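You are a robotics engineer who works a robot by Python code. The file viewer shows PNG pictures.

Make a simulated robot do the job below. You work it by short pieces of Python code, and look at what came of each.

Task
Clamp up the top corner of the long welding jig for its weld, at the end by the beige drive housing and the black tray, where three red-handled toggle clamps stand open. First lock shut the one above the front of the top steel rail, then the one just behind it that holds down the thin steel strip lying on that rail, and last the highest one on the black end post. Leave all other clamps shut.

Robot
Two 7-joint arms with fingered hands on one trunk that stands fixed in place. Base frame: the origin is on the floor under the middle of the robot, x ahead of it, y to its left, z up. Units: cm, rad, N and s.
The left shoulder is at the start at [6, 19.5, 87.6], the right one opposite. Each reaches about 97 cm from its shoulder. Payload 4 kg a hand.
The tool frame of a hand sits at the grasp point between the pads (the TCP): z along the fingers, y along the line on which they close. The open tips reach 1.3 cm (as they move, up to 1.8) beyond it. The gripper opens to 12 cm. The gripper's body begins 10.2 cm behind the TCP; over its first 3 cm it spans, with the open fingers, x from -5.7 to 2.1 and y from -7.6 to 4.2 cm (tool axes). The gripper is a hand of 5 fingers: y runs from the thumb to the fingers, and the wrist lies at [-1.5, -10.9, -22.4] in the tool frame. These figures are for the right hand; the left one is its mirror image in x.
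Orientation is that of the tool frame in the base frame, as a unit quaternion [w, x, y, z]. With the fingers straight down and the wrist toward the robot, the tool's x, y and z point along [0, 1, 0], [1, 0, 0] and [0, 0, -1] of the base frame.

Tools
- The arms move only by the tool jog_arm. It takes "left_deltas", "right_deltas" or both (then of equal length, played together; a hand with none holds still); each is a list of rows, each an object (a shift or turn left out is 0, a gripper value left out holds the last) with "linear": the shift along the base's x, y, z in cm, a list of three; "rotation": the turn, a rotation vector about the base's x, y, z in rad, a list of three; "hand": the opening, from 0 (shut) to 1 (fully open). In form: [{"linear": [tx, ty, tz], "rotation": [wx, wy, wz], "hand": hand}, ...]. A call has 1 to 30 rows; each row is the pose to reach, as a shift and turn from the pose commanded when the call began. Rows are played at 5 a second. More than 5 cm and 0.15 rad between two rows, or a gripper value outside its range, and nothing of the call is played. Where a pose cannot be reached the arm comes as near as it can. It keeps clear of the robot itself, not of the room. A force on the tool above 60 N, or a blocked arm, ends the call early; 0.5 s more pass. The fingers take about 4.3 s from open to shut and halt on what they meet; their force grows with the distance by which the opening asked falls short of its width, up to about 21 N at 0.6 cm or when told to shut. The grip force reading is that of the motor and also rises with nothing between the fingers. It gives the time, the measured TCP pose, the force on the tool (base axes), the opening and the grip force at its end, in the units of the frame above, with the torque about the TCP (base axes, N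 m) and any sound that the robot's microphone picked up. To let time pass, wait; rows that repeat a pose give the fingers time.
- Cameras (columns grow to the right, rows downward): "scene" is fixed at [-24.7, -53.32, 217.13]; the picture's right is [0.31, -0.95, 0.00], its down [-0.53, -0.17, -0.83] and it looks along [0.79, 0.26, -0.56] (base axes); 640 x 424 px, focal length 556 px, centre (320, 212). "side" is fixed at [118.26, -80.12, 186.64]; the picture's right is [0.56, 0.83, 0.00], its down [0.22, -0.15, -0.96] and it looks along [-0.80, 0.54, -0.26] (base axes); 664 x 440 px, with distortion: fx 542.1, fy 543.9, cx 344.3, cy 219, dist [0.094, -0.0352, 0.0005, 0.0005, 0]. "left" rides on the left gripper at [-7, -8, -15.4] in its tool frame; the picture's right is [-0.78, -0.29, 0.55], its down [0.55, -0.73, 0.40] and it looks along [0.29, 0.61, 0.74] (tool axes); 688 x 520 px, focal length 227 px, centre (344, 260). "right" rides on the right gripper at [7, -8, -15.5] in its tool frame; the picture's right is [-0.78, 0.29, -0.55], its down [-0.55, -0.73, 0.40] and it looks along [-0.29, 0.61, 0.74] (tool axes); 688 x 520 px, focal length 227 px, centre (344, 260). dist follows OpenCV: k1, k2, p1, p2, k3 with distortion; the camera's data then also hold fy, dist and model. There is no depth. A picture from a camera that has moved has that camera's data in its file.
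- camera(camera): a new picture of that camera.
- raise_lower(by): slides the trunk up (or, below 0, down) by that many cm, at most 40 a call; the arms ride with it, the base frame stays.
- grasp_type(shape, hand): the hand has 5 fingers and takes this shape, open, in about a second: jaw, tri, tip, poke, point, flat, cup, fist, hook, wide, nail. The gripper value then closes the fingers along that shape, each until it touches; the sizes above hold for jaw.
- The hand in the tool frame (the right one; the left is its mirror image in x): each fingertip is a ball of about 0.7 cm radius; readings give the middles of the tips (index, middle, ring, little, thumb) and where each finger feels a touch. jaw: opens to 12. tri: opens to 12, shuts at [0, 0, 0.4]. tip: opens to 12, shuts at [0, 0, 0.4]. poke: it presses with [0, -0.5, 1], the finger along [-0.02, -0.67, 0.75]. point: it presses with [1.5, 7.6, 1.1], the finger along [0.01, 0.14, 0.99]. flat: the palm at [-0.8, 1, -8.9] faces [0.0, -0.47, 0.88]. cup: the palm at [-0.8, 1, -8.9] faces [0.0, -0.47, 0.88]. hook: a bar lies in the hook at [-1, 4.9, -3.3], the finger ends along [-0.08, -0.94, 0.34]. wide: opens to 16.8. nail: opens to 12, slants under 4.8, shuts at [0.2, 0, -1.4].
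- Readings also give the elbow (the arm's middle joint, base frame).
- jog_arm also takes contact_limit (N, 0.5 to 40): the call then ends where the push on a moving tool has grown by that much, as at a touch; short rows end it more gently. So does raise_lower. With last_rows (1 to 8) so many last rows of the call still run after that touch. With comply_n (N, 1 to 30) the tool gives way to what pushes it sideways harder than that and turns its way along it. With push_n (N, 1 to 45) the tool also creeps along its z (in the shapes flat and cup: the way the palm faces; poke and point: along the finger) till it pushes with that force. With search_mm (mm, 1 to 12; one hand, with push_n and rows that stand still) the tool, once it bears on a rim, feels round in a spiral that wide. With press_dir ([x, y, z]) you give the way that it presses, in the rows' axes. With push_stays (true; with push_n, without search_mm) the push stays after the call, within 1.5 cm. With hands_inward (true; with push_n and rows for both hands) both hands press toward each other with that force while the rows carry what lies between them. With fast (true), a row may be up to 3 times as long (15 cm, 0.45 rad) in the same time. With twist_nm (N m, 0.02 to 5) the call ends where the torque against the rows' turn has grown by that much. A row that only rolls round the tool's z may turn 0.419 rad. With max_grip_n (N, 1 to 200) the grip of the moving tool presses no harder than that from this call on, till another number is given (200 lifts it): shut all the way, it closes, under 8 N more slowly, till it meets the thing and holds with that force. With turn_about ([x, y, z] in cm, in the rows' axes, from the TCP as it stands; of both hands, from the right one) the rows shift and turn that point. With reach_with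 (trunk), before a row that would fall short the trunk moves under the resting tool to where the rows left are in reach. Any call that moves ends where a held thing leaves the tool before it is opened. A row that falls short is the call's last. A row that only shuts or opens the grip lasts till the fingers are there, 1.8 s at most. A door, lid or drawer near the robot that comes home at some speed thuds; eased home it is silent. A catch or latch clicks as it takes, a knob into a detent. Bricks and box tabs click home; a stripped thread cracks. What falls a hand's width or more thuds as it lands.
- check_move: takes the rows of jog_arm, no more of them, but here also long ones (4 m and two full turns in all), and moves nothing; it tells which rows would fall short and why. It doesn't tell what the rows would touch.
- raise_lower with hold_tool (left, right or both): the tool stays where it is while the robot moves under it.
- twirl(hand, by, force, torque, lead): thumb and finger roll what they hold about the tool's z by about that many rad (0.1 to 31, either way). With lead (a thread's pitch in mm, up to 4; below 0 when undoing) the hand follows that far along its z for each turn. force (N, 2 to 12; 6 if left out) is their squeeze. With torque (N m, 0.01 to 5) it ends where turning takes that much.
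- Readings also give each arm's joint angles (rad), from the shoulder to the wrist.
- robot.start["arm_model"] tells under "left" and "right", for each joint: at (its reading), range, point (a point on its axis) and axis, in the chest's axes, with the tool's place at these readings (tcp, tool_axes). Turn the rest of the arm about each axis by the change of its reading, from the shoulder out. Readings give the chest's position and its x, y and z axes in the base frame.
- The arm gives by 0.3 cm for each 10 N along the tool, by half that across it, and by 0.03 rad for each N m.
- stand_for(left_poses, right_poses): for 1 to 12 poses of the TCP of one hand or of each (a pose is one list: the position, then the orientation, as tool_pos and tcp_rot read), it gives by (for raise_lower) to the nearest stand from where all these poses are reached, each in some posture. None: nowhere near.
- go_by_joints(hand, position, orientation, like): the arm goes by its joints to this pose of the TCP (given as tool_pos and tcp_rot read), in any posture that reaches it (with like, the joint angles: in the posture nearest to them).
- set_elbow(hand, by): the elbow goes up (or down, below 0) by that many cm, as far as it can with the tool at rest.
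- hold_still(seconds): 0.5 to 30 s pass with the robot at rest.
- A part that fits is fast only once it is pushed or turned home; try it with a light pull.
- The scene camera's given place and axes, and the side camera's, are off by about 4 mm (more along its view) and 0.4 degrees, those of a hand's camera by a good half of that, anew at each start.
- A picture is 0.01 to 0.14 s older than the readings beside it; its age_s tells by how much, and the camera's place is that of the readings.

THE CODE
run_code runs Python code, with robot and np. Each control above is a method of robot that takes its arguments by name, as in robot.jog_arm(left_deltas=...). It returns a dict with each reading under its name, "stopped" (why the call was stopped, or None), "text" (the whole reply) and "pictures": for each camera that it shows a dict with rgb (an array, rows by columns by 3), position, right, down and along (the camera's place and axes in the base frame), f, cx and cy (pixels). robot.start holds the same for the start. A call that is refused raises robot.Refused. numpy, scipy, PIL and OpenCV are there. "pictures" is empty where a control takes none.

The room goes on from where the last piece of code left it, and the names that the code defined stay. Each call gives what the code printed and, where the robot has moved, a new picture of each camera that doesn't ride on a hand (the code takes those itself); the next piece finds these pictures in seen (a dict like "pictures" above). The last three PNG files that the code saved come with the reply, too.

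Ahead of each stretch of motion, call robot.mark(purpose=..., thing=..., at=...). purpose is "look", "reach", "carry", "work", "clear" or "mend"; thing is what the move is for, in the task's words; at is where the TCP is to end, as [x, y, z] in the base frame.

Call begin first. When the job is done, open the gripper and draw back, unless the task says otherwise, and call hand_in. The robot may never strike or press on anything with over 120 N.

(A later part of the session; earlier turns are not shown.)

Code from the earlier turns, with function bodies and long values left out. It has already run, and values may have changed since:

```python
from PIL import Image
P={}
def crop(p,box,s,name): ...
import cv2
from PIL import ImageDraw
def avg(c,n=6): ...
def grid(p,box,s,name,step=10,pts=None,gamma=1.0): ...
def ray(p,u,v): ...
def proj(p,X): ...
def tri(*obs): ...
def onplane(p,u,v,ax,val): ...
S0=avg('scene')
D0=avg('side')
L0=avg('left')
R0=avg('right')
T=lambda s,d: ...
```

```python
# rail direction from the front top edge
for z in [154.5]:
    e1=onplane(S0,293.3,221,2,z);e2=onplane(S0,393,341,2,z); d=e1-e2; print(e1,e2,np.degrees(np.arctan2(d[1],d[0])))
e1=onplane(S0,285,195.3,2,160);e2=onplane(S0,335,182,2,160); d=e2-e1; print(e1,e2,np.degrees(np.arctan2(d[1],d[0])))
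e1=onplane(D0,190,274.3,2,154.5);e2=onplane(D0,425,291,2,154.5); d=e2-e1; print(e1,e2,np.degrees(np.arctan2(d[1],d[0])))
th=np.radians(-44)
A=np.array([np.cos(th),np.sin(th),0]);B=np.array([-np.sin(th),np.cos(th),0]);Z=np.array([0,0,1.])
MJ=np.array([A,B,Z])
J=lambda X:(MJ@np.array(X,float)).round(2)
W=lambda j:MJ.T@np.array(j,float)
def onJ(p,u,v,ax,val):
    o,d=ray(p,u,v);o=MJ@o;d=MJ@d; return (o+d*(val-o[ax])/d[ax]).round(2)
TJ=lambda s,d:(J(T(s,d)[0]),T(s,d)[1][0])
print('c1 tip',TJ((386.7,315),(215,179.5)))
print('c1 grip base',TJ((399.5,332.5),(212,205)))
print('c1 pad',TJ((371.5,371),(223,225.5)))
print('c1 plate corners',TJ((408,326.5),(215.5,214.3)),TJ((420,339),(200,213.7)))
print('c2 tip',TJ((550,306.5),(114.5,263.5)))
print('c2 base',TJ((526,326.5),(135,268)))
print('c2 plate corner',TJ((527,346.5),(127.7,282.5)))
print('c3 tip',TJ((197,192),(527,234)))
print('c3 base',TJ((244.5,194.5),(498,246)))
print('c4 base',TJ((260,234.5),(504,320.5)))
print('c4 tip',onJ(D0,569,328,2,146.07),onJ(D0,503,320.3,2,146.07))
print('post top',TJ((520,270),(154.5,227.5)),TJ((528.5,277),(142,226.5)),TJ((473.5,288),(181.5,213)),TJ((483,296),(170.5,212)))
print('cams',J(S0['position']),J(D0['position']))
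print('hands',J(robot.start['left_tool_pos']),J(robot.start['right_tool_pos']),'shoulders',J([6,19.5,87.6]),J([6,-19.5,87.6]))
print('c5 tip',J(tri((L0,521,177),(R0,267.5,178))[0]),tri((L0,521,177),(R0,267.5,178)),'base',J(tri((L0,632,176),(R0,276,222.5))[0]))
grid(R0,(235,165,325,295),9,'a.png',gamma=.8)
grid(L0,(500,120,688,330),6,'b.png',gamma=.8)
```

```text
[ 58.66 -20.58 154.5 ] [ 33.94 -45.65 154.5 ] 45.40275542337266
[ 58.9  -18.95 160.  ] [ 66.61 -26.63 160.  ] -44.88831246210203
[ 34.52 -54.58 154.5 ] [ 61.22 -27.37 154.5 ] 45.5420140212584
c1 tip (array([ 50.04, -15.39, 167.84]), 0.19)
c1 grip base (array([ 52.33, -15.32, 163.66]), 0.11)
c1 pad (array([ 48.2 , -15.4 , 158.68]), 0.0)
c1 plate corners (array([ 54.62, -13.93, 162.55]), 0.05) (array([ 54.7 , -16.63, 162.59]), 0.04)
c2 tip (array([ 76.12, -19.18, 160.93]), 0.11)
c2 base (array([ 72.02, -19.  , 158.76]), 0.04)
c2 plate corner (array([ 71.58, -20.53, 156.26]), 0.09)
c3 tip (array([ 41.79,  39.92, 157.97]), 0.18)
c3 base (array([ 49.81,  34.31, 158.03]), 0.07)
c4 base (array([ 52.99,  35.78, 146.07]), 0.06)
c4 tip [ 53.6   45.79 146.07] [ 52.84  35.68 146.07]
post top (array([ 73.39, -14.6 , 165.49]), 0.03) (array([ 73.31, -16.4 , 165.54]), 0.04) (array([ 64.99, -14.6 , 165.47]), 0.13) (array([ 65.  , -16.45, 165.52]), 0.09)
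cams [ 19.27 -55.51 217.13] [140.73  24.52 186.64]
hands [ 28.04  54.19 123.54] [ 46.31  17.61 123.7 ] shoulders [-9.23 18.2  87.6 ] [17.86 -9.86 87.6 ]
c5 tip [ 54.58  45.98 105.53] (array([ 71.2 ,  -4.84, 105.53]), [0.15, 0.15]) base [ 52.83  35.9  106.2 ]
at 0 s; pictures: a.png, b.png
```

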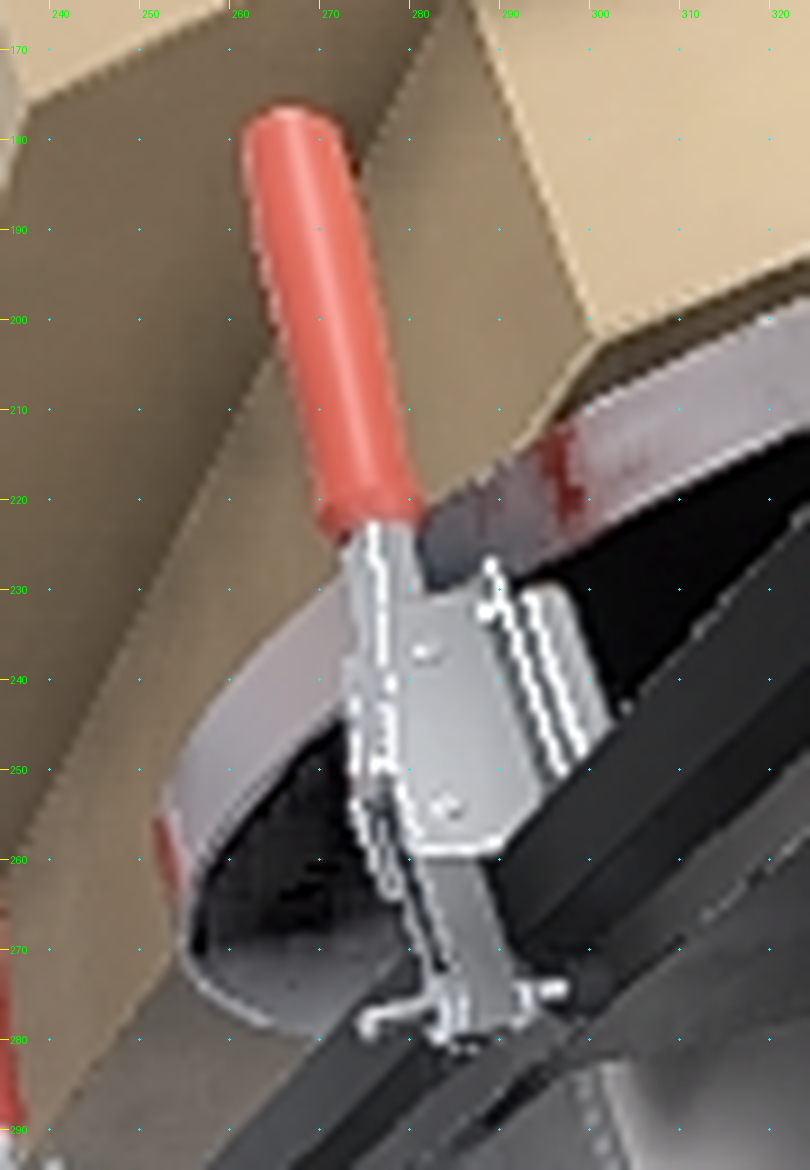

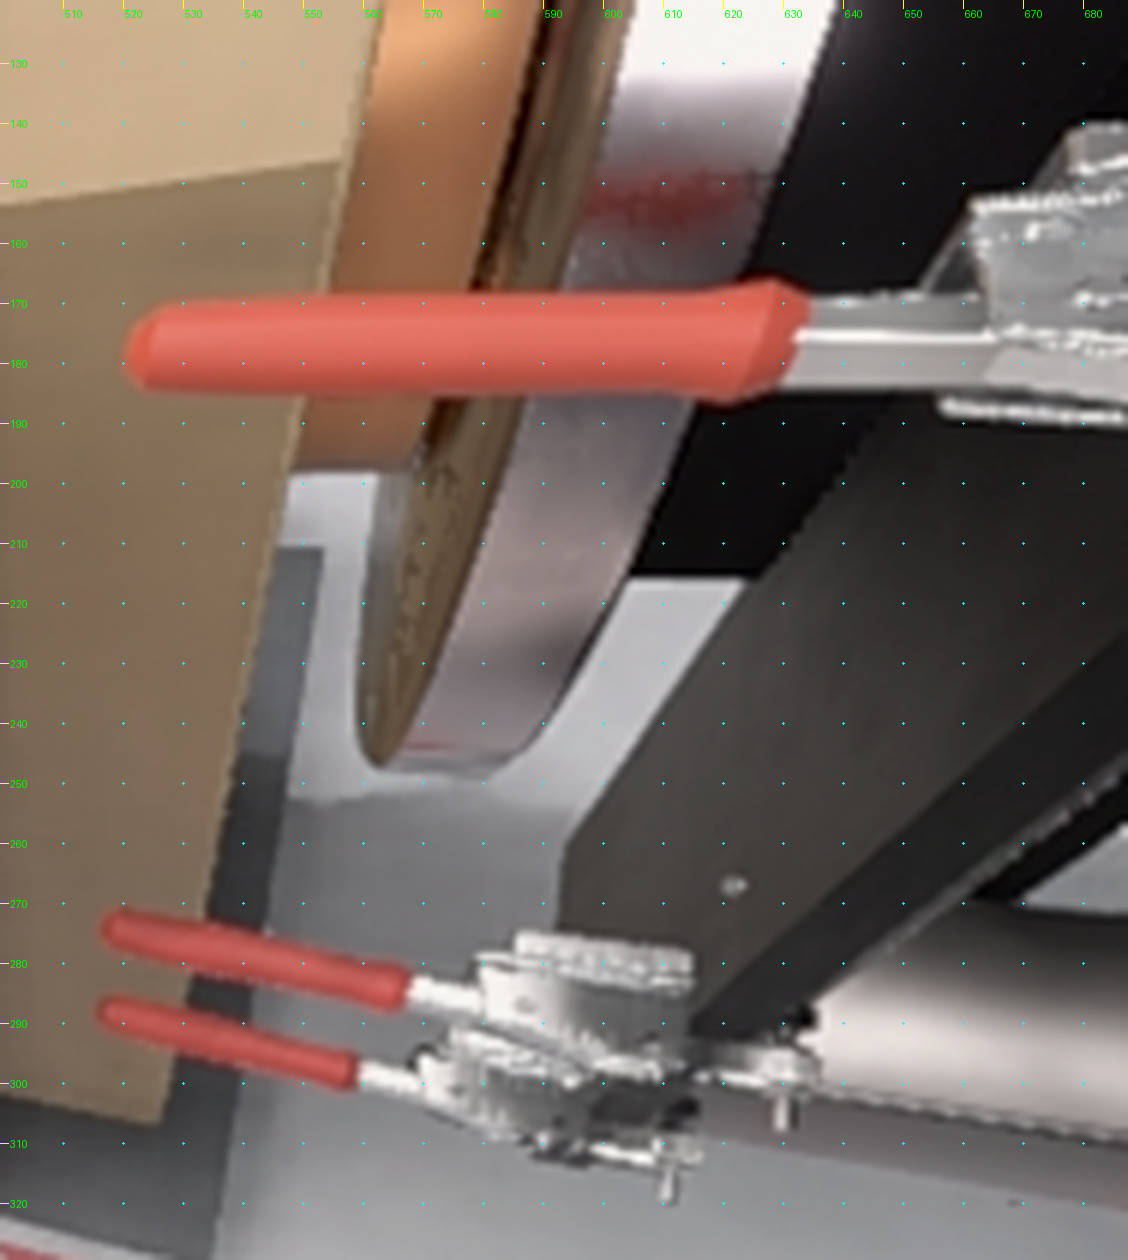

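```python
th=np.radians(-44.6)
A=np.array([np.cos(th),np.sin(th),0]);B=np.array([-np.sin(th),np.cos(th),0]);MJ=np.array([A,B,Z])
for n,s,d in [('c1 tip',(386.7,315),(215,179.5)),('c1 base',(399.5,332.5),(212,205)),('c1 pad',(371.5,371),(223,225.5)),('c1 pl',(408,326.5),(215.5,214.3)),('c1 pl',(420,339),(200,213.7)),('c2 tip',(550,306.5),(114.5,263.5)),('c2 base',(526,326.5),(135,268)),('c2 plate',(527,346.5),(127.7,282.5)),('c3 tip',(197,192),(527,234)),('c3 base',(244.5,194.5),(498,246)),('c4 base',(260,234.5),(504,320.5)),('post',(520,270),(154.5,227.5)),('post',(528.5,277),(142,226.5)),('post',(483,296),(170.5,212))]:
    print(n,TJ(s,d))
b1=TJ((399.5,332.5),(212,205))[0][1]; b2=TJ((526,326.5),(135,268))[0][1]
print('c1 pins',onJ(S0,410,345.8,1,b1-.75),onJ(S0,405.7,360,1,b1-.75))
print('c1 handle outline',[onJ(S0,u,v,1,b1) for u,v in [(386.7,315),(395.5,315.5),(384,323),(405.5,331),(395,337)]])
print('c2 pins',onJ(S0,517,341,1,b2-.75),onJ(S0,504.3,345,1,b2-.75),'pad',onJ(S0,502,317.5,1,b2),'arm top',onJ(S0,512,310,1,b2),'screw',onJ(S0,521,314,1,b2))
print('c4 tip',onJ(D0,569,328,2,146.07),onJ(D0,503,320.3,2,146.07))
print('c3 pins',onJ(S0,261.5,191,2,158.8),onJ(S0,264,197.5,2,158.8),'pad',onJ(S0,248,211.5,2,158),'screw',onJ(S0,245,200,2,158))
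# lines along b: intersect in the a-z plane
def lineb(*obs):
    Mx=[];r=[]
    for p,u,v in obs:
        o,d=ray(p,u,v);o=MJ@o;d=MJ@d;n=np.array([d[2],-d[0]]);n/=np.linalg.norm(n);Mx.append(n);r.append(n@o[[0,2]])
    return np.linalg.lstsq(np.array(Mx),np.array(r),rcond=None)[0].round(2)
print('rail front top',lineb((S0,393,341),(D0,200,252.7)),'back top',lineb((S0,438,316),(D0,200,275)))
print('strip front',lineb((S0,440,342),(D0,209,263)))
t=tri((S0,419.5,282.5),(R0,546,221));print('torch tip',J(t[0]),t)
print('end post', TJ((272,163),(463,196)),TJ((342,145),(467,218.5)))
print('rail bottom back',onJ(D0,300,340,0,66.3))
print('hands',J(robot.start['left_tool_pos']),J(robot.start['right_tool_pos']),'shoulders',J([6,19.5,87.6]),J([6,-19.5,87.6]))
print('side view left limit on rail', onJ(D0,0,245,2,154.5))
from scipy.spatial.transform import Rotation as Rot, Slerp
from scipy.optimize import least_squares
AM=robot.start['arm_model']
def fk(h,q,cz=87.51):
    m=AM[h];R=np.eye(3);t=np.zeros(3);pts=[]
    for i in range(7):
        p=np.array(m['point'][i]);ax=np.array(m['axis'][i]);ax=ax/np.linalg.norm(ax)
        pts.append(R@p+t)
        Ri=Rot.from_rotvec(ax*(q[i]-m['at'][i])).as_matrix()
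        t=t+R@(p-Ri@p);R=R@Ri
    off=np.array([0.04,0,cz])
    return R@np.array(m['tcp'])+t+off,R@np.array(m['tool_axes']).T,np.array(pts)+off
print(fk('right',robot.start['right_joint angles']))
grid(D0,(230,300,450,440),5,'a.png',gamma=.7)
grid(D0,(490,230,640,410),6,'b.png',gamma=.7,pts=list(fk('left',robot.start['left_joint angles'])[2]))
```

```text
c1 tip (array([ 50.19, -14.87, 167.84]), 0.19)
c1 base (array([ 52.49, -14.77, 163.66]), 0.11)
c1 pad (array([ 48.36, -14.89, 158.68]), 0.0)
c1 pl (array([ 54.76, -13.36, 162.55]), 0.05)
c1 pl (array([ 54.87, -16.06, 162.59]), 0.04)
c2 tip (array([ 76.31, -18.38, 160.93]), 0.11)
c2 base (array([ 72.22, -18.25, 158.76]), 0.04)
c2 plate (array([ 71.79, -19.78, 156.26]), 0.09)
c3 tip (array([ 41.37,  40.36, 157.97]), 0.18)
c3 base (array([ 49.44,  34.83, 158.03]), 0.07)
c4 base (array([ 52.61,  36.33, 146.07]), 0.06)
post (array([ 73.54, -13.83, 165.49]), 0.03)
post (array([ 73.47, -15.63, 165.54]), 0.04)
post (array([ 65.16, -15.76, 165.52]), 0.09)
c1 pins [ 53.76 -15.52 161.37] [ 53.34 -15.52 158.83]
c1 handle outline [array([ 50.07, -14.77, 167.99]), array([ 51.43, -14.77, 167.28]), array([ 49.77, -14.77, 166.74]), array([ 53.32, -14.77, 163.64]), array([ 51.72, -14.77, 163.31])]
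c2 pins [ 70.18 -19.   157.49] [ 67.7  -19.   157.91] pad [ 66.74 -18.25 163.03] arm top [ 68.35 -18.25 163.71] screw [ 70.44 -18.25 162.02]
c4 tip [ 53.12  46.35 146.07] [ 52.47  36.23 146.07]
c3 pins [ 52.5  33.2 158.8] [ 52.02  30.75 158.8 ] pad [ 47.87  28.76 158.  ] screw [ 48.81  32.8  158.  ]
rail front top [ 55.55 155.65] back top [ 64.83 155.3 ]
strip front [ 61.29 156.05]
torch tip [ 84.32  19.96 132.46] (array([ 74.05, -44.99, 132.46]), [0.06, 0.06])
end post (array([ 53.21,  28.56, 167.25]), 0.02) (array([ 68.03,  28.77, 167.43]), 0.09)
rail bottom back [ 66.3   4.7 146.3]
hands [ 27.47  54.48 123.54] [ 46.12  18.1  123.7 ] shoulders [-9.42 18.1  87.6 ] [17.96 -9.67 87.6 ]
side view left limit on rail [ 54.73 -56.23 154.5 ]
(array([ 45.26435591, -19.43218827, 123.78452621]), array([[ 7.97808577e-05,  9.99999931e-01,  1.73809391e-03],
       [ 9.99998947e-01, -8.24753993e-05,  1.45239009e-03],
       [ 1.45252884e-03,  1.73797594e-03, -9.99998885e-01]]), array([[  5.94      , -13.76      ,  71.94      ],
       [  5.92000231, -19.45000059,  87.54999979],
       [  5.88919993, -23.08025165,  97.47990555],
       [  8.60793021, -29.19156039, 121.50971644],
       [ 15.38443856, -26.11954173, 130.83488861],
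       [ 34.36338471, -20.9660152 , 146.13175651],
       [ 38.5835973 , -20.95768901, 140.5519235 ]]))
at 0 s; pictures: a.png, b.png
```

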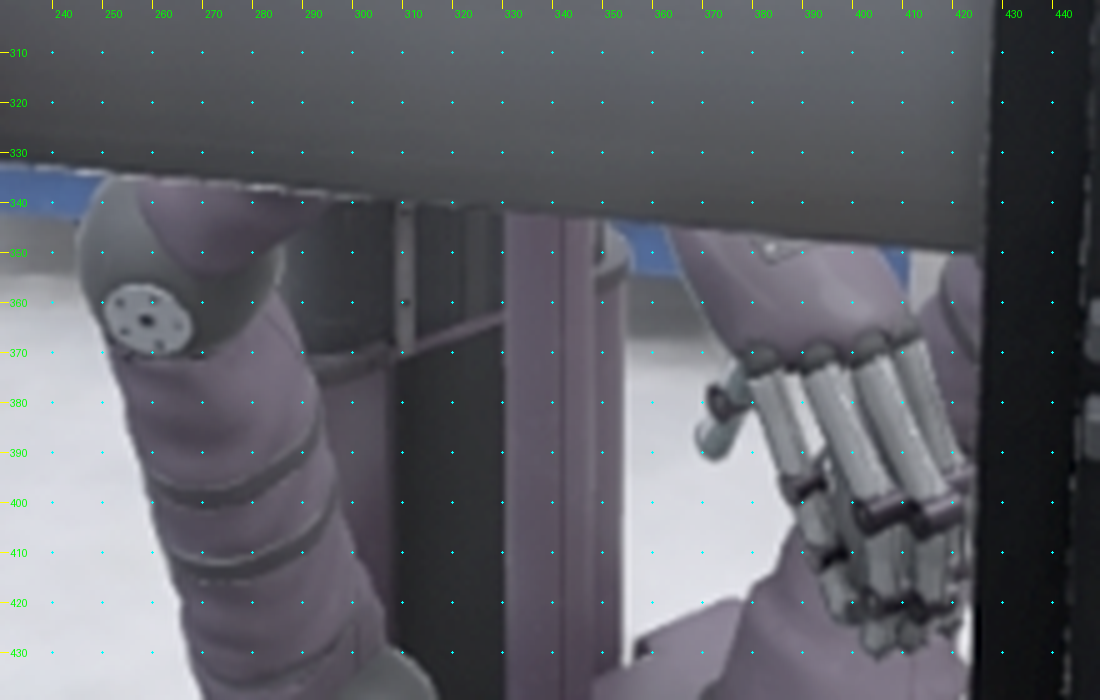

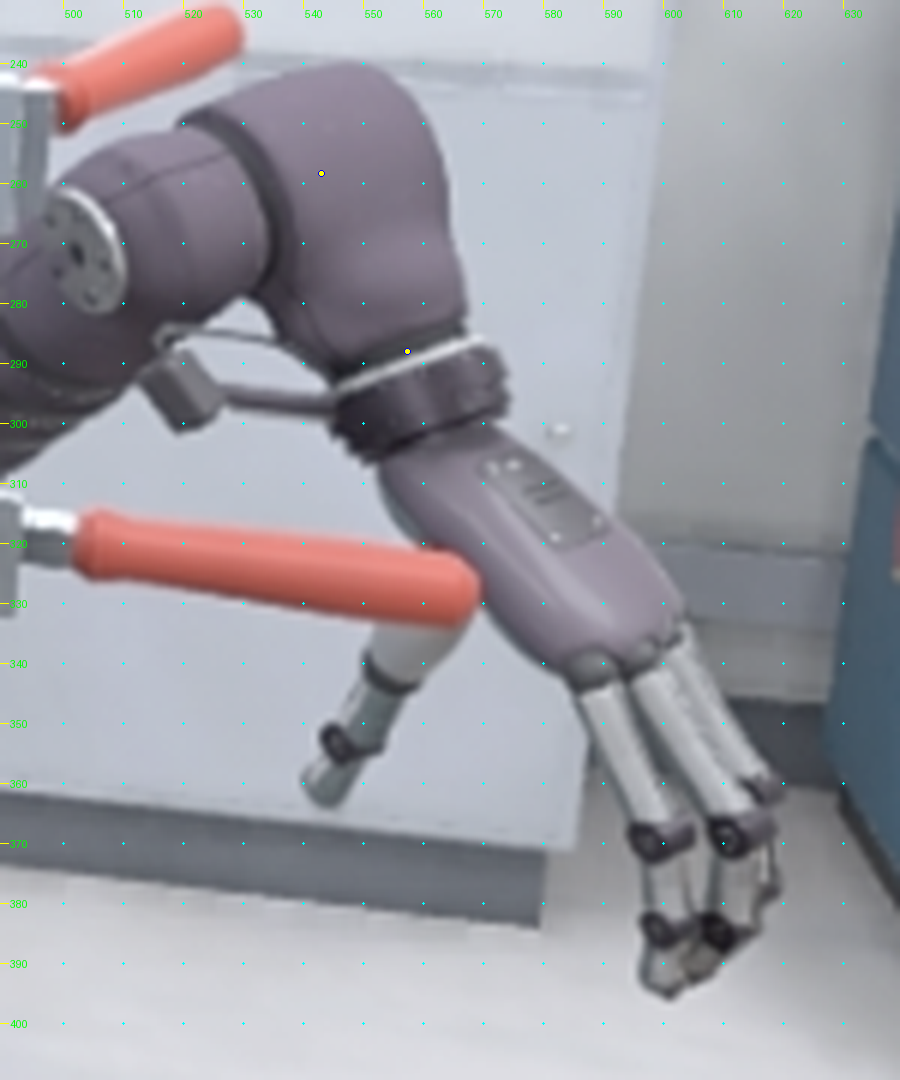

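```python
robot.mark(purpose='reach',thing='red handle of the toggle clamp above the front of the top rail',at=[float(x) for x in W([53.3,-14.5,163.0])])
r=robot.grasp_type(shape='hook',hand='right'); last=r
print(r['text'])
D1=avg('side');R1=avg('right',3);S1=avg('scene',3)
grid(D1,(340,330,450,440),8,'a.png',gamma=.7)
grid(R1,(200,100,688,520),2,'b.png',step=20,gamma=.8)
grid(S1,(180,300,340,424),6,'c.png',gamma=.7)
```

```text
clock: 1.6
left_tool_pos: [57.79, 19.47, 123.55]
left_tcp_rot: [-0.001, 0.707, 0.707, 0.0]
left_ft_force: [0.0, 0.1, -0.1]
left_torque: [0.01, 0.03, -0.01]
left_opening: 11.96
left_finger_force: 0.0
left_shape: jaw
left_fingertips: [[-0.57, 6.72, 0.45], [1.11, 6.73, 0.55], [2.76, 6.78, -0.01], [4.33, 6.94, -1.85], [0.0, -6.78, 0.26]]
left_joint angles: [-0.419, 0.431, 0.298, 0.597, -0.757, 1.682, 0.286]
left_elbow: [21.93, 22.1, 118.82]
right_tool_pos: [45.54, -19.51, 123.74]
right_tcp_rot: [-0.001, 0.707, 0.707, -0.001]
right_ft_force: [-0.3, -0.3, -0.2]
right_torque: [0.01, -0.02, 0.02]
right_opening: 3.99
right_finger_force: 0.1
right_shape: hook
right_fingertips: [[0.64, 3.76, -1.63], [-0.99, 4.3, -0.94], [-2.84, 3.88, -1.34], [-4.69, 2.9, -2.97], [5.56, 6.61, -4.73]]
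right_joint angles: [-0.332, 0.0, 0.4, 1.189, -0.651, 1.604, 0.471]
right_elbow: [8.95, -29.39, 121.54]
trunk travel left (down, up): [-29.8, 29.2]
chest position: [0.03, -0.01, 87.51]
chest axes: [[1.0, 0.0001, -0.0013], [-0.0001, 1.0, 0.0002], [0.0013, -0.0002, 1.0]]
at 2 s; pictures: scene, side, a.png, b.png, c.png
```

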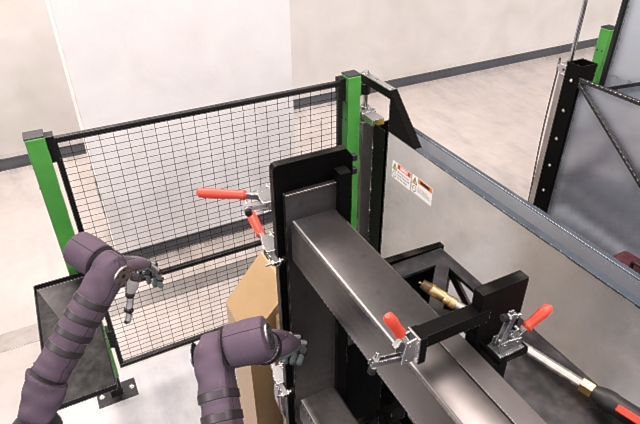

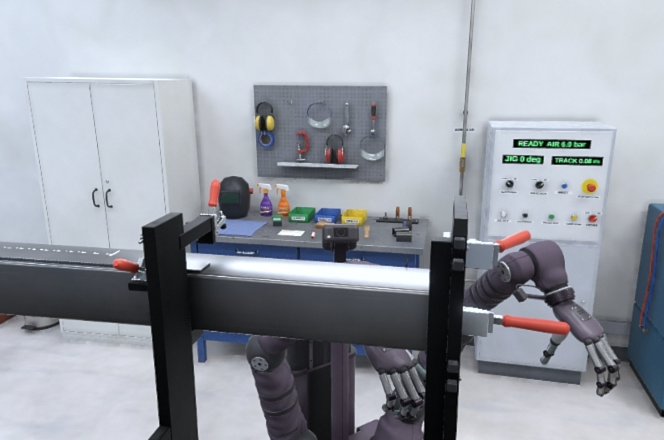

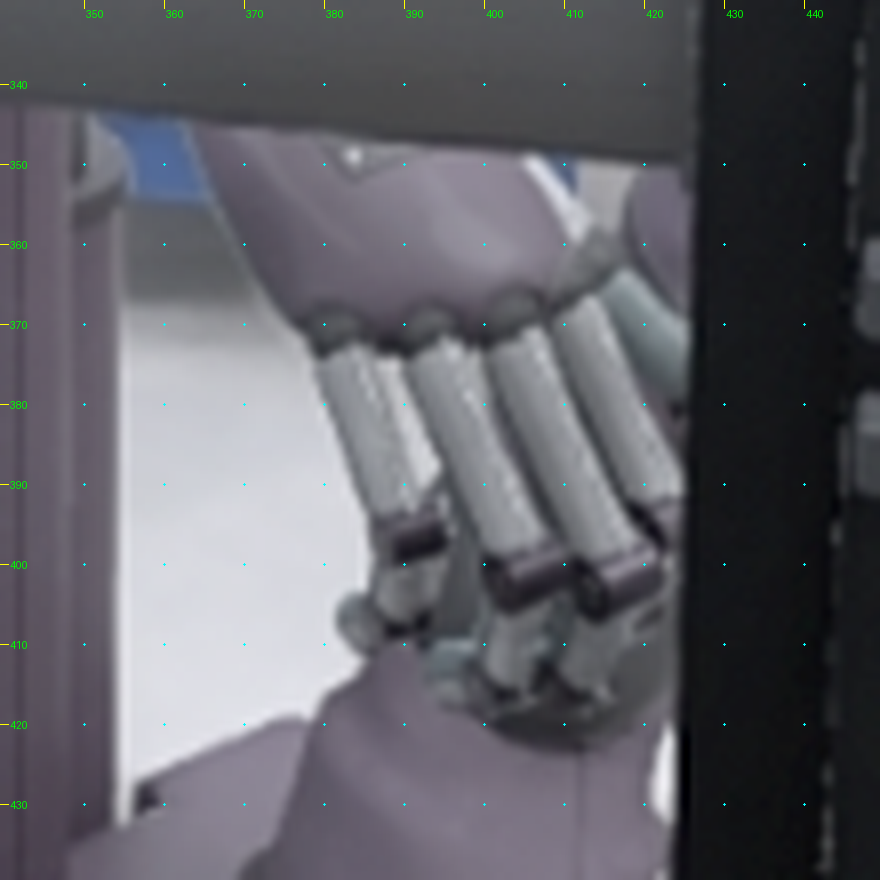

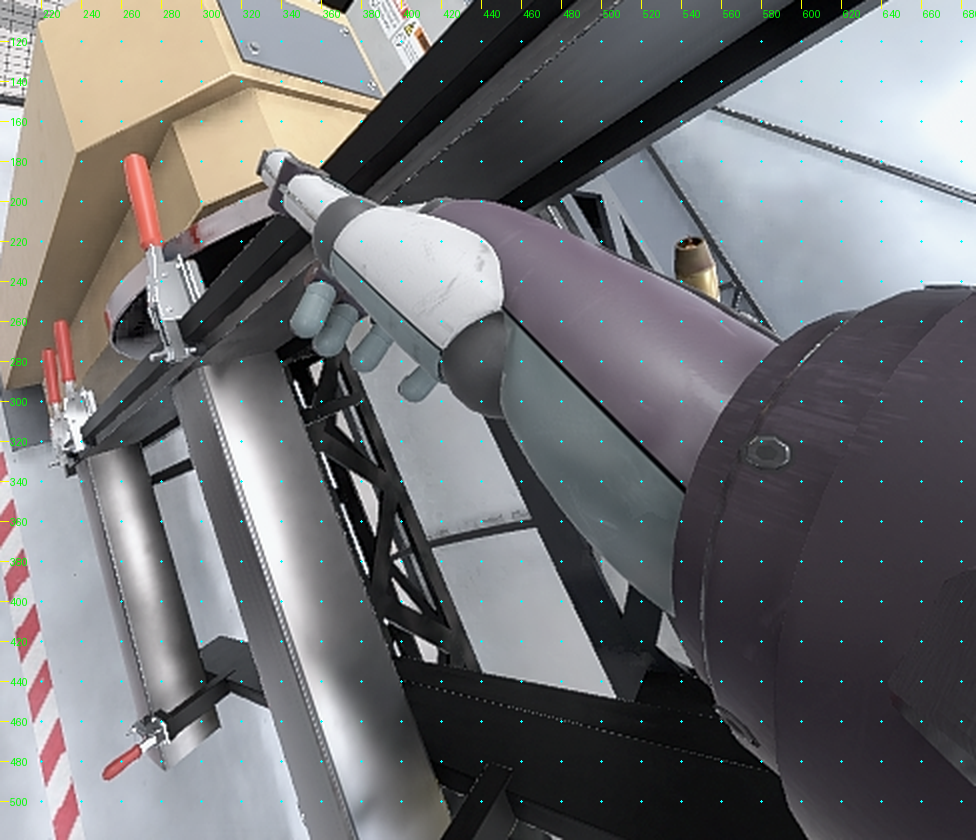

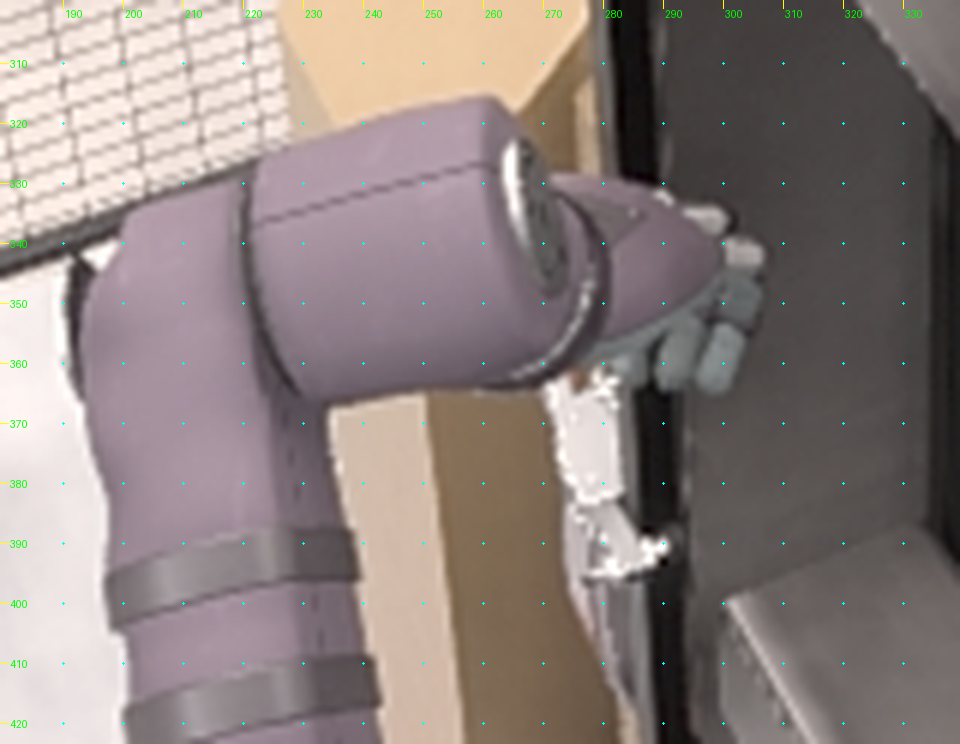

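```python
def fk2(h,q,cz):
    m=AM[h];R=np.eye(3);t=np.zeros(3);pts=[];axs=[]
    for i in range(7):
        p=np.array(m['point'][i]);ax=np.array(m['axis'][i]);ax=ax/np.linalg.norm(ax)
        pts.append(R@p+t);axs.append(R@ax)
        Ri=Rot.from_rotvec(ax*(q[i]-m['at'][i])).as_matrix()
        t=t+R@(p-Ri@p);R=R@Ri
    off=np.array([0.04,0,cz])
    return R@np.array(m['tcp'])+t+off,R@np.array(m['tool_axes']).T,np.array(pts)+off,np.array(axs)
TIPS=np.array(last['right_fingertips'])
fd=np.array([-0.08,-0.94,0.34])
HS=[]
for i,t in enumerate(TIPS[:4]):
    dip=t-2.3*fd; pip=dip+np.array([0,1.0,-2.7]); mcp=np.array([t[0]+(0.7 if i==0 else 0),3.4 if i<3 else 2.5,-7.4 if i<3 else -7.8])
    for p in [t,(t+dip)/2,dip,(dip+pip)/2,pip,(pip+mcp)/2,mcp]: HS.append((p,0.85))
for p in [TIPS[4],[5.3,4,-6],[4.5,1,-7.5],[3,-1.5,-9]]: HS.append((np.array(p),1.3))
for x in [-4,-1.5,0.7]:
    for y,z in [(1.5,-9),(-1,-10.7),(-3,-12.5)]: HS.append((np.array([x,y,z]),1.9))
HS.append((np.array([7.5,-8.5,-16.3]),2.3))
FA=np.array([0,0.6032,0.7976]); WR=np.array([-1.5,-10.9,-22.4])
for s in [0,3.5,7]: HS.append((WR+s*FA,4.5))
BOX={'rail':([55.3,-150,146],[65,25,156]),'rail2':([55.3,-150,100],[65,25,112]),'endpost':([53,24,0],[69,30,168]),'post':([65,-15.8,0],[73.5,-13.8,165.6]),'bar':([54.7,-16.1,158],[67,-13.3,162.6]),'mount2':([66,-19.8,155],[71.8,-15.8,156.4]),'c4':([50,24,144],[57,47,148]),'c5':([50,24,104],[57,47,108])}
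C1O={'c1arm':([47.5,-15.6,158],[55,-14,162.5]),'c1h':([49.5,-15.5,163],[53,-14.1,168])}
C1S={'c1':([46,-15.6,160.3],[55,-14,162.5]),'c1arm':([50,-15.6,153],[55,-14,161])}
C2O={'c2arm':([66.5,-19.1,156],[70.5,-17.5,163.8])}
C3O={'c3':([41,28,157],[55,41,159.5])}
def spheres(h,q,cz,hs=None):
    p,R,pts,axs=fk2(h,q,cz);S=[]
    mir=np.array([1,1,1]) if h=='right' else np.array([-1,1,1])
    for c,rr in (hs or HS):S.append((p+R@(c*mir),rr,'hand' if rr<4 else 'wrist'))
    sg=1 if h=='right' else -1
    w=pts[5]+sg*6.5*axs[5]; S.append((w,4.7,'wrist6'))
    for s in np.linspace(0,1,8):S.append((pts[4]*(1-s)+w*s,4.7,'fore'))
    S.append((pts[3],6,'elbow'))
    return S
def clear(h,q,cz,boxes,hs=None):
    out={}
    for c,rr,n in spheres(h,q,cz,hs):
        j=MJ@c
        for bn,(lo,hi) in boxes.items():
            d=np.linalg.norm(np.maximum(0,np.maximum(np.array(lo)-j,j-np.array(hi))))-rr
            if n not in out or d<out[n][0]: out[n]=(round(float(d),1),bn)
    return out
def ori(yaw,pitch,roll):
    # flange axis: yaw from +a toward +b, pitch up; roll 0 palm down, +90 right thumb up
    T0=np.array([FA,[1,0,0],np.cross(FA,[1,0,0])])  # rows: fwd,left,up in tool
    return MJ.T@Rot.from_euler('ZYX',[yaw,-pitch,roll],degrees=True).as_matrix()@T0
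def ik(h,p,R,cz,q0,w=0.01,fix=None):
    rg=np.array(AM[h]['range'])
    def f(q):
        pp,RR,pts,_=fk2(h,q,cz)
        e=[pp-p,30*Rot.from_matrix(RR@R.T).as_rotvec(),w*(q-q0)]
        if fix: e.append([10*(q[fix[0]]-fix[1])])
        return np.concatenate(e)
    s=least_squares(f,np.clip(q0,rg[:,0]+.03,rg[:,1]-.03),bounds=(rg[:,0]+.02,rg[:,1]-.02),max_nfev=60)
    return s.x,float(np.linalg.norm(s.fun[:6]))
def quat(R):
    x,y,z,w=Rot.from_matrix(R).as_quat();return [float(w),float(x),float(y),float(z)]
def rmat(q): return Rot.from_quat([q[1],q[2],q[3],q[0]]).as_matrix()
np.set_printoptions(precision=2,suppress=True,linewidth=200)
q0=np.array(last['right_joint angles'])
Rn=rmat(last['right_tcp_rot']); T0=np.array([FA,[1,0,0],np.cross(FA,[1,0,0])])
print('now ypr',Rot.from_matrix(MJ@Rn@T0.T).as_euler('ZYX',degrees=True))
G=(TIPS[1]+TIPS[2])/2
rng=np.random.default_rng(0)
for name,tip,pt,ypr in [('c1 start',[52,-14.8,167.3],G,(0,20,0)),('c1 end',[47.5,-14.8,162.6],G,(0,25,0)),('c2 start',[77,-17.7,159.6],TIPS[1],(28,-18,90)),('c2 end',[71.3,-17.7,163.3],TIPS[1],(28,-6,90))]:
    R=ori(*ypr);p=W(tip)-R@pt;print(name,p)
    sols=[]
    for k in range(14):
        q,e=ik('right',p,R,115,q0+(rng.normal(size=7)*.8 if k else 0))
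        if e<.1: sols.append(q)
    for q in sorted(sols,key=lambda q:q[2]):
        print('  ',q,J(fk2('right',q,115)[2][3]),clear('right',q,115,{**BOX,**(C1S if name[1]=='2' else {})}))
grid(S0,(100,280,340,424),5,'a.png',pts=[s[0] for s in spheres('right',q0,87.51)])
```

```text
72  1.41] [  5.92 -34.61 137.21] {'hand': (4.6, 'bar'), 'wrist': (16.3, 'bar'), 'wrist6': (21.0, 'bar'), 'fore': (21.0, 'bar'), 'elbow': (44.2, 'rail')}
   [ 0.41 -0.99  0.09  2.15 -2.09  0.33  1.72] [ -1.94 -25.33 139.9 ] {'hand': (4.6, 'bar'), 'wrist': (16.3, 'bar'), 'wrist6': (20.9, 'bar'), 'fore': (20.9, 'bar'), 'elbow': (51.6, 'rail')}
   [ 1.01 -1.07  0.31  2.06 -0.42 -0.05  0.46] [ -4.4   -7.89 142.53] {'hand': (4.6, 'bar'), 'wrist': (16.3, 'bar'), 'wrist6': (22.2, 'bar'), 'fore': (22.2, 'bar'), 'elbow': (53.8, 'rail')}
   [ 1.04 -1.06  0.31  1.9   0.43  0.1  -0.37] [ -3.84  -7.28 142.93] {'hand': (4.6, 'bar'), 'wrist': (16.3, 'bar'), 'wrist6': (23.9, 'bar'), 'fore': (23.9, 'bar'), 'elbow': (53.2, 'rail')}
   [ 1.   -1.07  0.32  2.04 -0.3  -0.03  0.34] [ -4.37  -8.07 142.57] {'hand': (4.6, 'bar'), 'wrist': (16.3, 'bar'), 'wrist6': (22.4, 'bar'), 'fore': (22.4, 'bar'), 'elbow': (53.8, 'rail')}
   [ 1.   -1.06  0.33  1.98  0.02  0.03  0.03] [ -4.2  -8.1 142.7] {'hand': (4.6, 'bar'), 'wrist': (16.3, 'bar'), 'wrist6': (23.2, 'bar'), 'fore': (23.2, 'bar'), 'elbow': (53.6, 'rail')}
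c1 end [ 24.96 -42.71 158.36]
   [-1.34 -0.99 -0.12  2.37 -2.38  1.68  0.92] [ 36.73 -37.22 126.97] {'hand': (6.1, 'bar'), 'wrist': (20.4, 'bar'), 'wrist6': (24.8, 'rail'), 'fore': (18.7, 'rail'), 'elbow': (17.9, 'rail2')}
   [-0.65 -1.03  0.01  2.39 -2.19  1.2   1.26] [ 18.11 -42.21 129.12] {'hand': (6.1, 'bar'), 'wrist': (20.4, 'bar'), 'wrist6': (24.4, 'rail'), 'fore': (24.4, 'rail'), 'elbow': (34.8, 'rail')}
   [-0.61 -1.04  0.02  2.39 -2.18  1.17  1.28] [ 17.   -42.12 129.3 ] {'hand': (6.1, 'bar'), 'wrist': (20.4, 'bar'), 'wrist6': (24.4, 'rail'), 'fore': (24.4, 'rail'), 'elbow': (35.8, 'rail')}
   [ 0.34 -1.17  0.02  2.36 -2.45  0.37  2.01] [ -5.68 -27.37 134.74] {'hand': (6.1, 'bar'), 'wrist': (20.4, 'bar'), 'wrist6': (24.5, 'rail'), 'fore': (24.5, 'rail'), 'elbow': (56.0, 'rail')}
   [ 0.32 -1.17  0.03  2.36 -2.42  0.39  1.97] [ -5.31 -28.01 134.59] {'hand': (6.1, 'bar'), 'wrist': (20.4, 'bar'), 'wrist6': (24.5, 'rail'), 'fore': (24.5, 'rail'), 'elbow': (55.7, 'rail')}
   [-0.38 -1.07  0.04  2.39 -2.16  0.99  1.39] [ 10.59 -40.76 130.45] {'hand': (6.1, 'bar'), 'wrist': (20.4, 'bar'), 'wrist6': (24.3, 'rail'), 'fore': (24.3, 'rail'), 'elbow': (41.3, 'rail')}
   [ 0.21 -1.15  0.05  2.37 -2.31  0.49  1.83] [ -3.57 -30.62 133.95] {'hand': (6.1, 'bar'), 'wrist': (20.4, 'bar'), 'wrist6': (24.3, 'rail'), 'fore': (24.3, 'rail'), 'elbow': (54.1, 'rail')}
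   [ 0.05 -1.13  0.06  2.38 -2.22  0.63  1.67] [ -0.35 -34.23 132.96] {'hand': (6.1, 'bar'), 'wrist': (20.4, 'bar'), 'wrist6': (24.3, 'rail'), 'fore': (24.3, 'rail'), 'elbow': (51.2, 'rail')}
   [ 0.9  -1.22  0.27  2.1   0.75 -0.01 -0.75] [ -8.85  -9.8  138.3 ] {'hand': (6.1, 'bar'), 'wrist': (20.4, 'bar'), 'wrist6': (28.5, 'bar'), 'fore': (28.5, 'bar'), 'elbow': (58.6, 'rail')}
   [ 1.01 -1.26  0.29  2.3  -0.31 -0.21  0.4 ] [ -8.72  -5.82 138.13] {'hand': (6.1, 'bar'), 'wrist': (20.4, 'bar'), 'wrist6': (25.9, 'rail'), 'fore': (25.9, 'rail'), 'elbow': (58.5, 'rail')}
   [ 0.92 -1.23  0.31  2.18  0.29 -0.08 -0.25] [ -8.96  -8.98 138.16] {'hand': (6.1, 'bar'), 'wrist': (20.4, 'bar'), 'wrist6': (27.7, 'rail'), 'fore': (27.7, 'rail'), 'elbow': (58.7, 'rail')}
   [ 0.92 -1.23  0.31  2.2   0.22 -0.1  -0.18] [ -8.97  -8.77 138.14] {'hand': (6.1, 'bar'), 'wrist': (20.4, 'bar'), 'wrist6': (27.5, 'rail'), 'fore': (27.5, 'rail'), 'elbow': (58.7, 'rail')}
   [ 0.93 -1.24  0.31  2.21  0.14 -0.11 -0.1 ] [ -8.97  -8.47 138.13] {'hand': (6.1, 'bar'), 'wrist': (20.4, 'bar'), 'wrist6': (27.3, 'rail'), 'fore': (27.3, 'rail'), 'elbow': (58.7, 'rail')}
c2 start [ 42.15 -62.42 161.11]
   [-0.72  0.17 -2.02  0.7   1.    1.29  0.81] [ 30.   -14.01 148.05] {'hand': (1.4, 'mount2'), 'wrist': (4.6, 'rail'), 'wrist6': (8.2, 'bar'), 'fore': (0.7, 'c1'), 'elbow': (14.2, 'c1')}
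   [-0.57 -0.31 -0.71  0.96 -0.34  1.02  1.26] [ 26.52 -26.07 145.25] {'hand': (1.4, 'mount2'), 'wrist': (4.6, 'rail'), 'wrist6': (6.1, 'bar'), 'fore': (5.3, 'c1'), 'elbow': (20.8, 'c1')}
   [-0.41 -0.24 -0.7   0.92 -0.14  1.03  1.17] [ 26.24 -24.09 146.32] {'hand': (1.4, 'mount2'), 'wrist': (4.6, 'rail'), 'wrist6': (6.4, 'bar'), 'fore': (4.9, 'c1'), 'elbow': (19.7, 'c1')}
   [-1.07 -0.56 -0.62  1.09 -1.04  1.17  1.56] [ 31.24 -31.65 139.42] {'hand': (1.4, 'mount2'), 'wrist': (4.6, 'rail'), 'wrist6': (5.2, 'bar'), 'fore': (4.7, 'rail'), 'elbow': (18.9, 'rail')}
   [-0.09 -0.15 -0.61  0.85  0.13  1.06  1.05] [ 26.42 -21.33 147.4 ] {'hand': (1.4, 'mount2'), 'wrist': (4.6, 'rail'), 'wrist6': (7.0, 'bar'), 'fore': (4.2, 'c1'), 'elbow': (18.1, 'c1')}
   [ 0.06 -0.13 -0.52  0.83  0.22  1.08  1.02] [ 26.6  -20.48 147.64] {'hand': (1.4, 'mount2'), 'wrist': (4.6, 'rail'), 'wrist6': (7.1, 'bar'), 'fore': (4.0, 'c1'), 'elbow': (17.7, 'c1')}
   [ 0.07 -0.13 -0.52  0.83  0.22  1.08  1.02] [ 26.61 -20.45 147.65] {'hand': (1.4, 'mount2'), 'wrist': (4.6, 'rail'), 'wrist6': (7.1, 'bar'), 'fore': (4.0, 'c1'), 'elbow': (17.7, 'c1')}
   [ 0.57 -0.12 -0.51  1.05 -2.37 -1.08 -2.58] [ 25.71 -20.31 147.92] {'hand': (1.4, 'mount2'), 'wrist': (4.6, 'rail'), 'wrist6': (1.3, 'rail'), 'fore': (1.1, 'rail'), 'elbow': (18.2, 'c1')}
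   [-1.95 -0.83 -0.23  1.09 -2.12  1.77  1.56] [ 45.25 -23.97 132.42] {'hand': (1.4, 'mount2'), 'wrist': (4.6, 'rail'), 'wrist6': (5.2, 'bar'), 'fore': (-0.4, 'rail'), 'elbow': (10.9, 'rail')}
   [ 0.83 -0.08  0.04  0.78  0.46  1.13  0.94] [ 27.35 -18.24 148.09] {'hand': (1.4, 'mount2'), 'wrist': (4.6, 'rail'), 'wrist6': (7.5, 'bar'), 'fore': (3.1, 'c1'), 'elbow': (16.4, 'c1')}
   [ 0.95 -0.08  0.14  0.78  0.48  1.13  0.93] [ 27.45 -18.02 148.12] {'hand': (1.4, 'mount2'), 'wrist': (4.6, 'rail'), 'wrist6': (7.6, 'bar'), 'fore': (3.0, 'c1'), 'elbow': (16.3, 'c1')}
   [ 1.1  -0.08  0.26  0.77  0.51  1.14  0.92] [ 27.57 -17.75 148.15] {'hand': (1.4, 'mount2'), 'wrist': (4.6, 'rail'), 'wrist6': (7.6, 'bar'), 'fore': (2.9, 'c1'), 'elbow': (16.2, 'c1')}
c2 end [ 37.82 -58.34 164.48]
   [ 0.37 -0.38 -0.5   1.36 -2.39 -0.82 -2.68] [ 17.47 -23.74 147.56] {'hand': (1.1, 'post'), 'wrist': (4.3, 'rail'), 'wrist6': (2.3, 'rail'), 'fore': (2.3, 'rail'), 'elbow': (26.3, 'c1')}
   [-0.57 -0.62 -0.39  1.36 -0.77  0.82  1.56] [ 22.28 -34.15 140.3 ] {'hand': (1.1, 'post'), 'wrist': (4.3, 'rail'), 'wrist6': (5.2, 'c1'), 'fore': (5.2, 'c1'), 'elbow': (27.5, 'rail')}
   [-0.99 -0.76 -0.37  1.42 -1.26  1.06  1.77] [ 29.46 -36.8  134.7 ] {'hand': (1.1, 'post'), 'wrist': (4.3, 'rail'), 'wrist6': (5.0, 'c1'), 'fore': (5.0, 'c1'), 'elbow': (22.2, 'rail')}
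   [-1.04 -0.78 -0.36  1.42 -1.31  1.09  1.78] [ 30.38 -36.79 134.14] {'hand': (1.0, 'post'), 'wrist': (4.3, 'rail'), 'wrist6': (5.0, 'c1'), 'fore': (5.0, 'c1'), 'elbow': (21.6, 'rail')}
   [-0.24 -0.51 -0.36  1.28 -0.34  0.76  1.31] [ 19.29 -30.08 143.99] {'hand': (1.0, 'post'), 'wrist': (4.3, 'rail'), 'wrist6': (5.9, 'c1'), 'fore': (5.9, 'c1'), 'elbow': (28.5, 'c1')}
   [-0.01 -0.44 -0.31  1.22 -0.04  0.77  1.13] [ 18.37 -26.89 146.01] {'hand': (1.0, 'post'), 'wrist': (4.3, 'rail'), 'wrist6': (6.7, 'c1'), 'fore': (6.5, 'c1'), 'elbow': (27.1, 'c1')}
   [ 0.14 -0.4  -0.28  1.18  0.12  0.8   1.04] [ 18.19 -25.09 146.95] {'hand': (1.0, 'post'), 'wrist': (4.3, 'rail'), 'wrist6': (7.1, 'c1'), 'fore': (6.7, 'c1'), 'elbow': (26.3, 'c1')}
   [ 0.24 -0.38 -0.25  1.16  0.22  0.81  0.99] [ 18.19 -23.95 147.47] {'hand': (1.0, 'post'), 'wrist': (4.3, 'rail'), 'wrist6': (7.4, 'c1'), 'fore': (6.8, 'c1'), 'elbow': (25.7, 'c1')}
   [ 0.31 -0.37 -0.23  1.14  0.3   0.83  0.95] [ 18.23 -23.11 147.83] {'hand': (1.0, 'post'), 'wrist': (4.3, 'rail'), 'wrist6': (7.6, 'c1'), 'fore': (6.9, 'c1'), 'elbow': (25.3, 'c1')}
   [ 0.47 -0.35 -0.18  1.12  0.43  0.87  0.88] [ 18.44 -21.47 148.45] {'hand': (1.0, 'post'), 'wrist': (4.3, 'rail'), 'wrist6': (8.0, 'c1'), 'fore': (7.0, 'c1'), 'elbow': (24.6, 'c1')}
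   [ 1.13 -0.3   0.09  1.04  0.9   1.03  0.7 ] [ 20.29 -15.81 149.85] {'hand': (1.1, 'post'), 'wrist': (4.3, 'rail'), 'wrist6': (9.1, 'c1'), 'fore': (6.4, 'c1'), 'elbow': (21.8, 'c1')}
at 2 s; pictures: a.png
```

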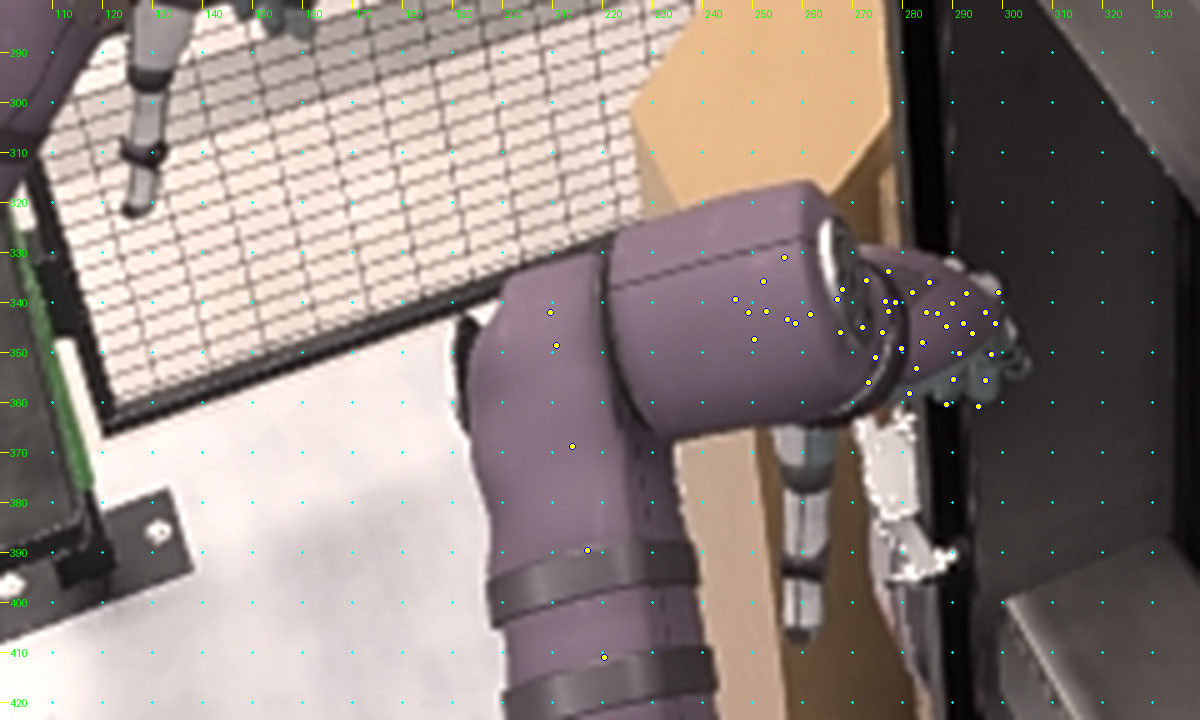

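```python
def cur(h):
    return np.array(last[h+'_tool_pos']),rmat(last[h+'_tcp_rot'])
CMD={'right':cur('right'),'left':cur('left')}
def rows_for(h,poses,base=None):
    p0,R0_=base or CMD[h]
    return [{'linear':[float(x) for x in p-p0],'rotation':[float(x) for x in Rot.from_matrix(R@R0_.T).as_rotvec()]} for p,R in poses]
def interp(P0,P1,n,pt=np.zeros(3),ease=True,bulge=np.zeros(3)):
    sl=Slerp([0,1],Rot.from_matrix([P0[1],P1[1]]));out=[]
    x0=P0[0]+P0[1]@pt;x1=P1[0]+P1[1]@pt
    for s in np.linspace(0,1,n+1)[1:]:
        if ease: s=0.5*s+0.5*(3*s*s-2*s**3)
        s=min(s,1.0)
        R=sl(s).as_matrix();out.append((x0+(x1-x0)*s+4*s*(1-s)*bulge-R@pt,R))
    return out
def sim(h,poses,q,cz,boxes,every=3,hs=None):
    for i,(p,R) in enumerate(poses):
        q,e=ik(h,p,R,cz,q,w=0.3)
        if i%every==0 or i==len(poses)-1: print(i,q,round(e,2),J(fk2(h,q,cz)[2][3]),{k:v for k,v in clear(h,q,cz,boxes,hs).items() if v[0]<8})
    return q
def steps(h,poses):
    ps=[CMD[h]]+poses
    return max(np.linalg.norm(a[0]-b[0]) for a,b in zip(ps,ps[1:])),max(Rot.from_matrix(a[1]@b[1].T).magnitude() for a,b in zip(ps,ps[1:]))
G=(TIPS[0]+TIPS[1])/2
Rc1=ori(12,17,9)
print((MJ@Rc1@(TIPS-G).T).T)
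RAISE=27.5
pre=(W([43,-14.8,170-RAISE])-Rc1@G,Rc1)
path=interp(CMD['right'],pre,18,pt=G,bulge=W([-3,0,0]))
print(steps('right',path))
q1=sim('right',path,q0,87.5,BOX,2)
print(robot.check_move(right_deltas=rows_for('right',path))['text'])
for dz in range(0,30,4): print(dz,clear('right',q1,87.5+dz,{**BOX,**C1O})['hand'], clear('left',np.array(last['left_joint angles']),87.5+dz,{**BOX,**C3O}))
```

```text
[[-0.61  0.69 -0.01]
 [ 0.61 -0.69  0.01]
 [ 0.56 -2.56 -0.52]
 [-0.79 -4.75 -1.16]
 [-3.58  4.37  4.42]]
(np.float64(2.4362047158473943), 0.09440676212776536)
0 [-0.33 -0.05  0.4   1.24 -0.66  1.58  0.49] 0.0 [ 25.92 -16.16 121.43] {'hand': (2.1, 'endpost')}
2 [-0.33 -0.18  0.41  1.39 -0.71  1.51  0.56] 0.0 [ 23.65 -20.39 120.82] {'hand': (6.0, 'endpost')}
4 [-0.33 -0.34  0.44  1.53 -0.77  1.44  0.63] 0.0 [ 20.86 -24.89 119.41] {}
6 [-0.32 -0.49  0.45  1.66 -0.85  1.36  0.69] 0.0 [ 17.82 -29.04 117.22] {}
8 [-0.3  -0.65  0.46  1.77 -0.94  1.28  0.74] 0.0 [ 14.81 -32.47 114.5 ] {}
10 [-0.29 -0.78  0.44  1.85 -1.04  1.18  0.8 ] 0.0 [ 12.14 -35.04 111.62] {}
12 [-0.28 -0.89  0.4   1.93 -1.16  1.07  0.86] 0.0 [  9.96 -36.76 108.99] {}
14 [-0.26 -0.97  0.34  1.98 -1.28  0.96  0.93] 0.0 [  8.33 -37.77 106.94] {}
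16 [-0.25 -1.02  0.28  2.01 -1.41  0.87  1.01] 0.0 [  7.28 -38.27 105.61] {}
17 [-0.24 -1.04  0.26  2.02 -1.46  0.83  1.05] 0.0 [  6.96 -38.41 105.2 ] {}
every row is in reach
right fingertips at the last pose, as now bent (base frame): [[20.2, -39.7, 142.5], [20.1, -41.6, 142.4], [18.7, -42.8, 142.0], [16.2, -43.5, 141.3], [20.7, -35.0, 147.0]]
0 (10.9, 'rail') {'hand': (20.2, 'c3'), 'wrist': (21.5, 'c3'), 'wrist6': (18.0, 'c3'), 'fore': (18.0, 'c3'), 'elbow': (45.2, 'c5')}
4 (8.6, 'c1arm') {'hand': (17.3, 'c3'), 'wrist': (20.1, 'c3'), 'wrist6': (16.2, 'c3'), 'fore': (16.2, 'c3'), 'elbow': (46.2, 'c5')}
8 (5.6, 'c1arm') {'hand': (14.9, 'c3'), 'wrist': (18.8, 'c3'), 'wrist6': (15.0, 'c3'), 'fore': (15.0, 'c3'), 'elbow': (44.7, 'c3')}
12 (3.2, 'c1arm') {'hand': (13.2, 'c3'), 'wrist': (17.8, 'c3'), 'wrist6': (14.6, 'c3'), 'fore': (14.6, 'c3'), 'elbow': (42.5, 'c3')}
16 (3.0, 'c1arm') {'hand': (12.5, 'c3'), 'wrist': (17.4, 'c3'), 'wrist6': (14.7, 'c3'), 'fore': (14.7, 'c3'), 'elbow': (40.5, 'c3')}
20 (3.0, 'c1arm') {'hand': (12.4, 'c3'), 'wrist': (17.4, 'c3'), 'wrist6': (15.4, 'c3'), 'fore': (15.4, 'c3'), 'elbow': (38.7, 'c3')}
24 (4.7, 'c1arm') {'hand': (13.1, 'c3'), 'wrist': (17.9, 'c3'), 'wrist6': (16.8, 'c3'), 'fore': (16.8, 'c3'), 'elbow': (37.3, 'c3')}
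28 (5.6, 'c1h') {'hand': (13.0, 'c3'), 'wrist': (19.1, 'c3'), 'wrist6': (18.8, 'c3'), 'fore': (18.8, 'c3'), 'elbow': (36.1, 'c3')}
at 2 s; pictures: scene, side
```

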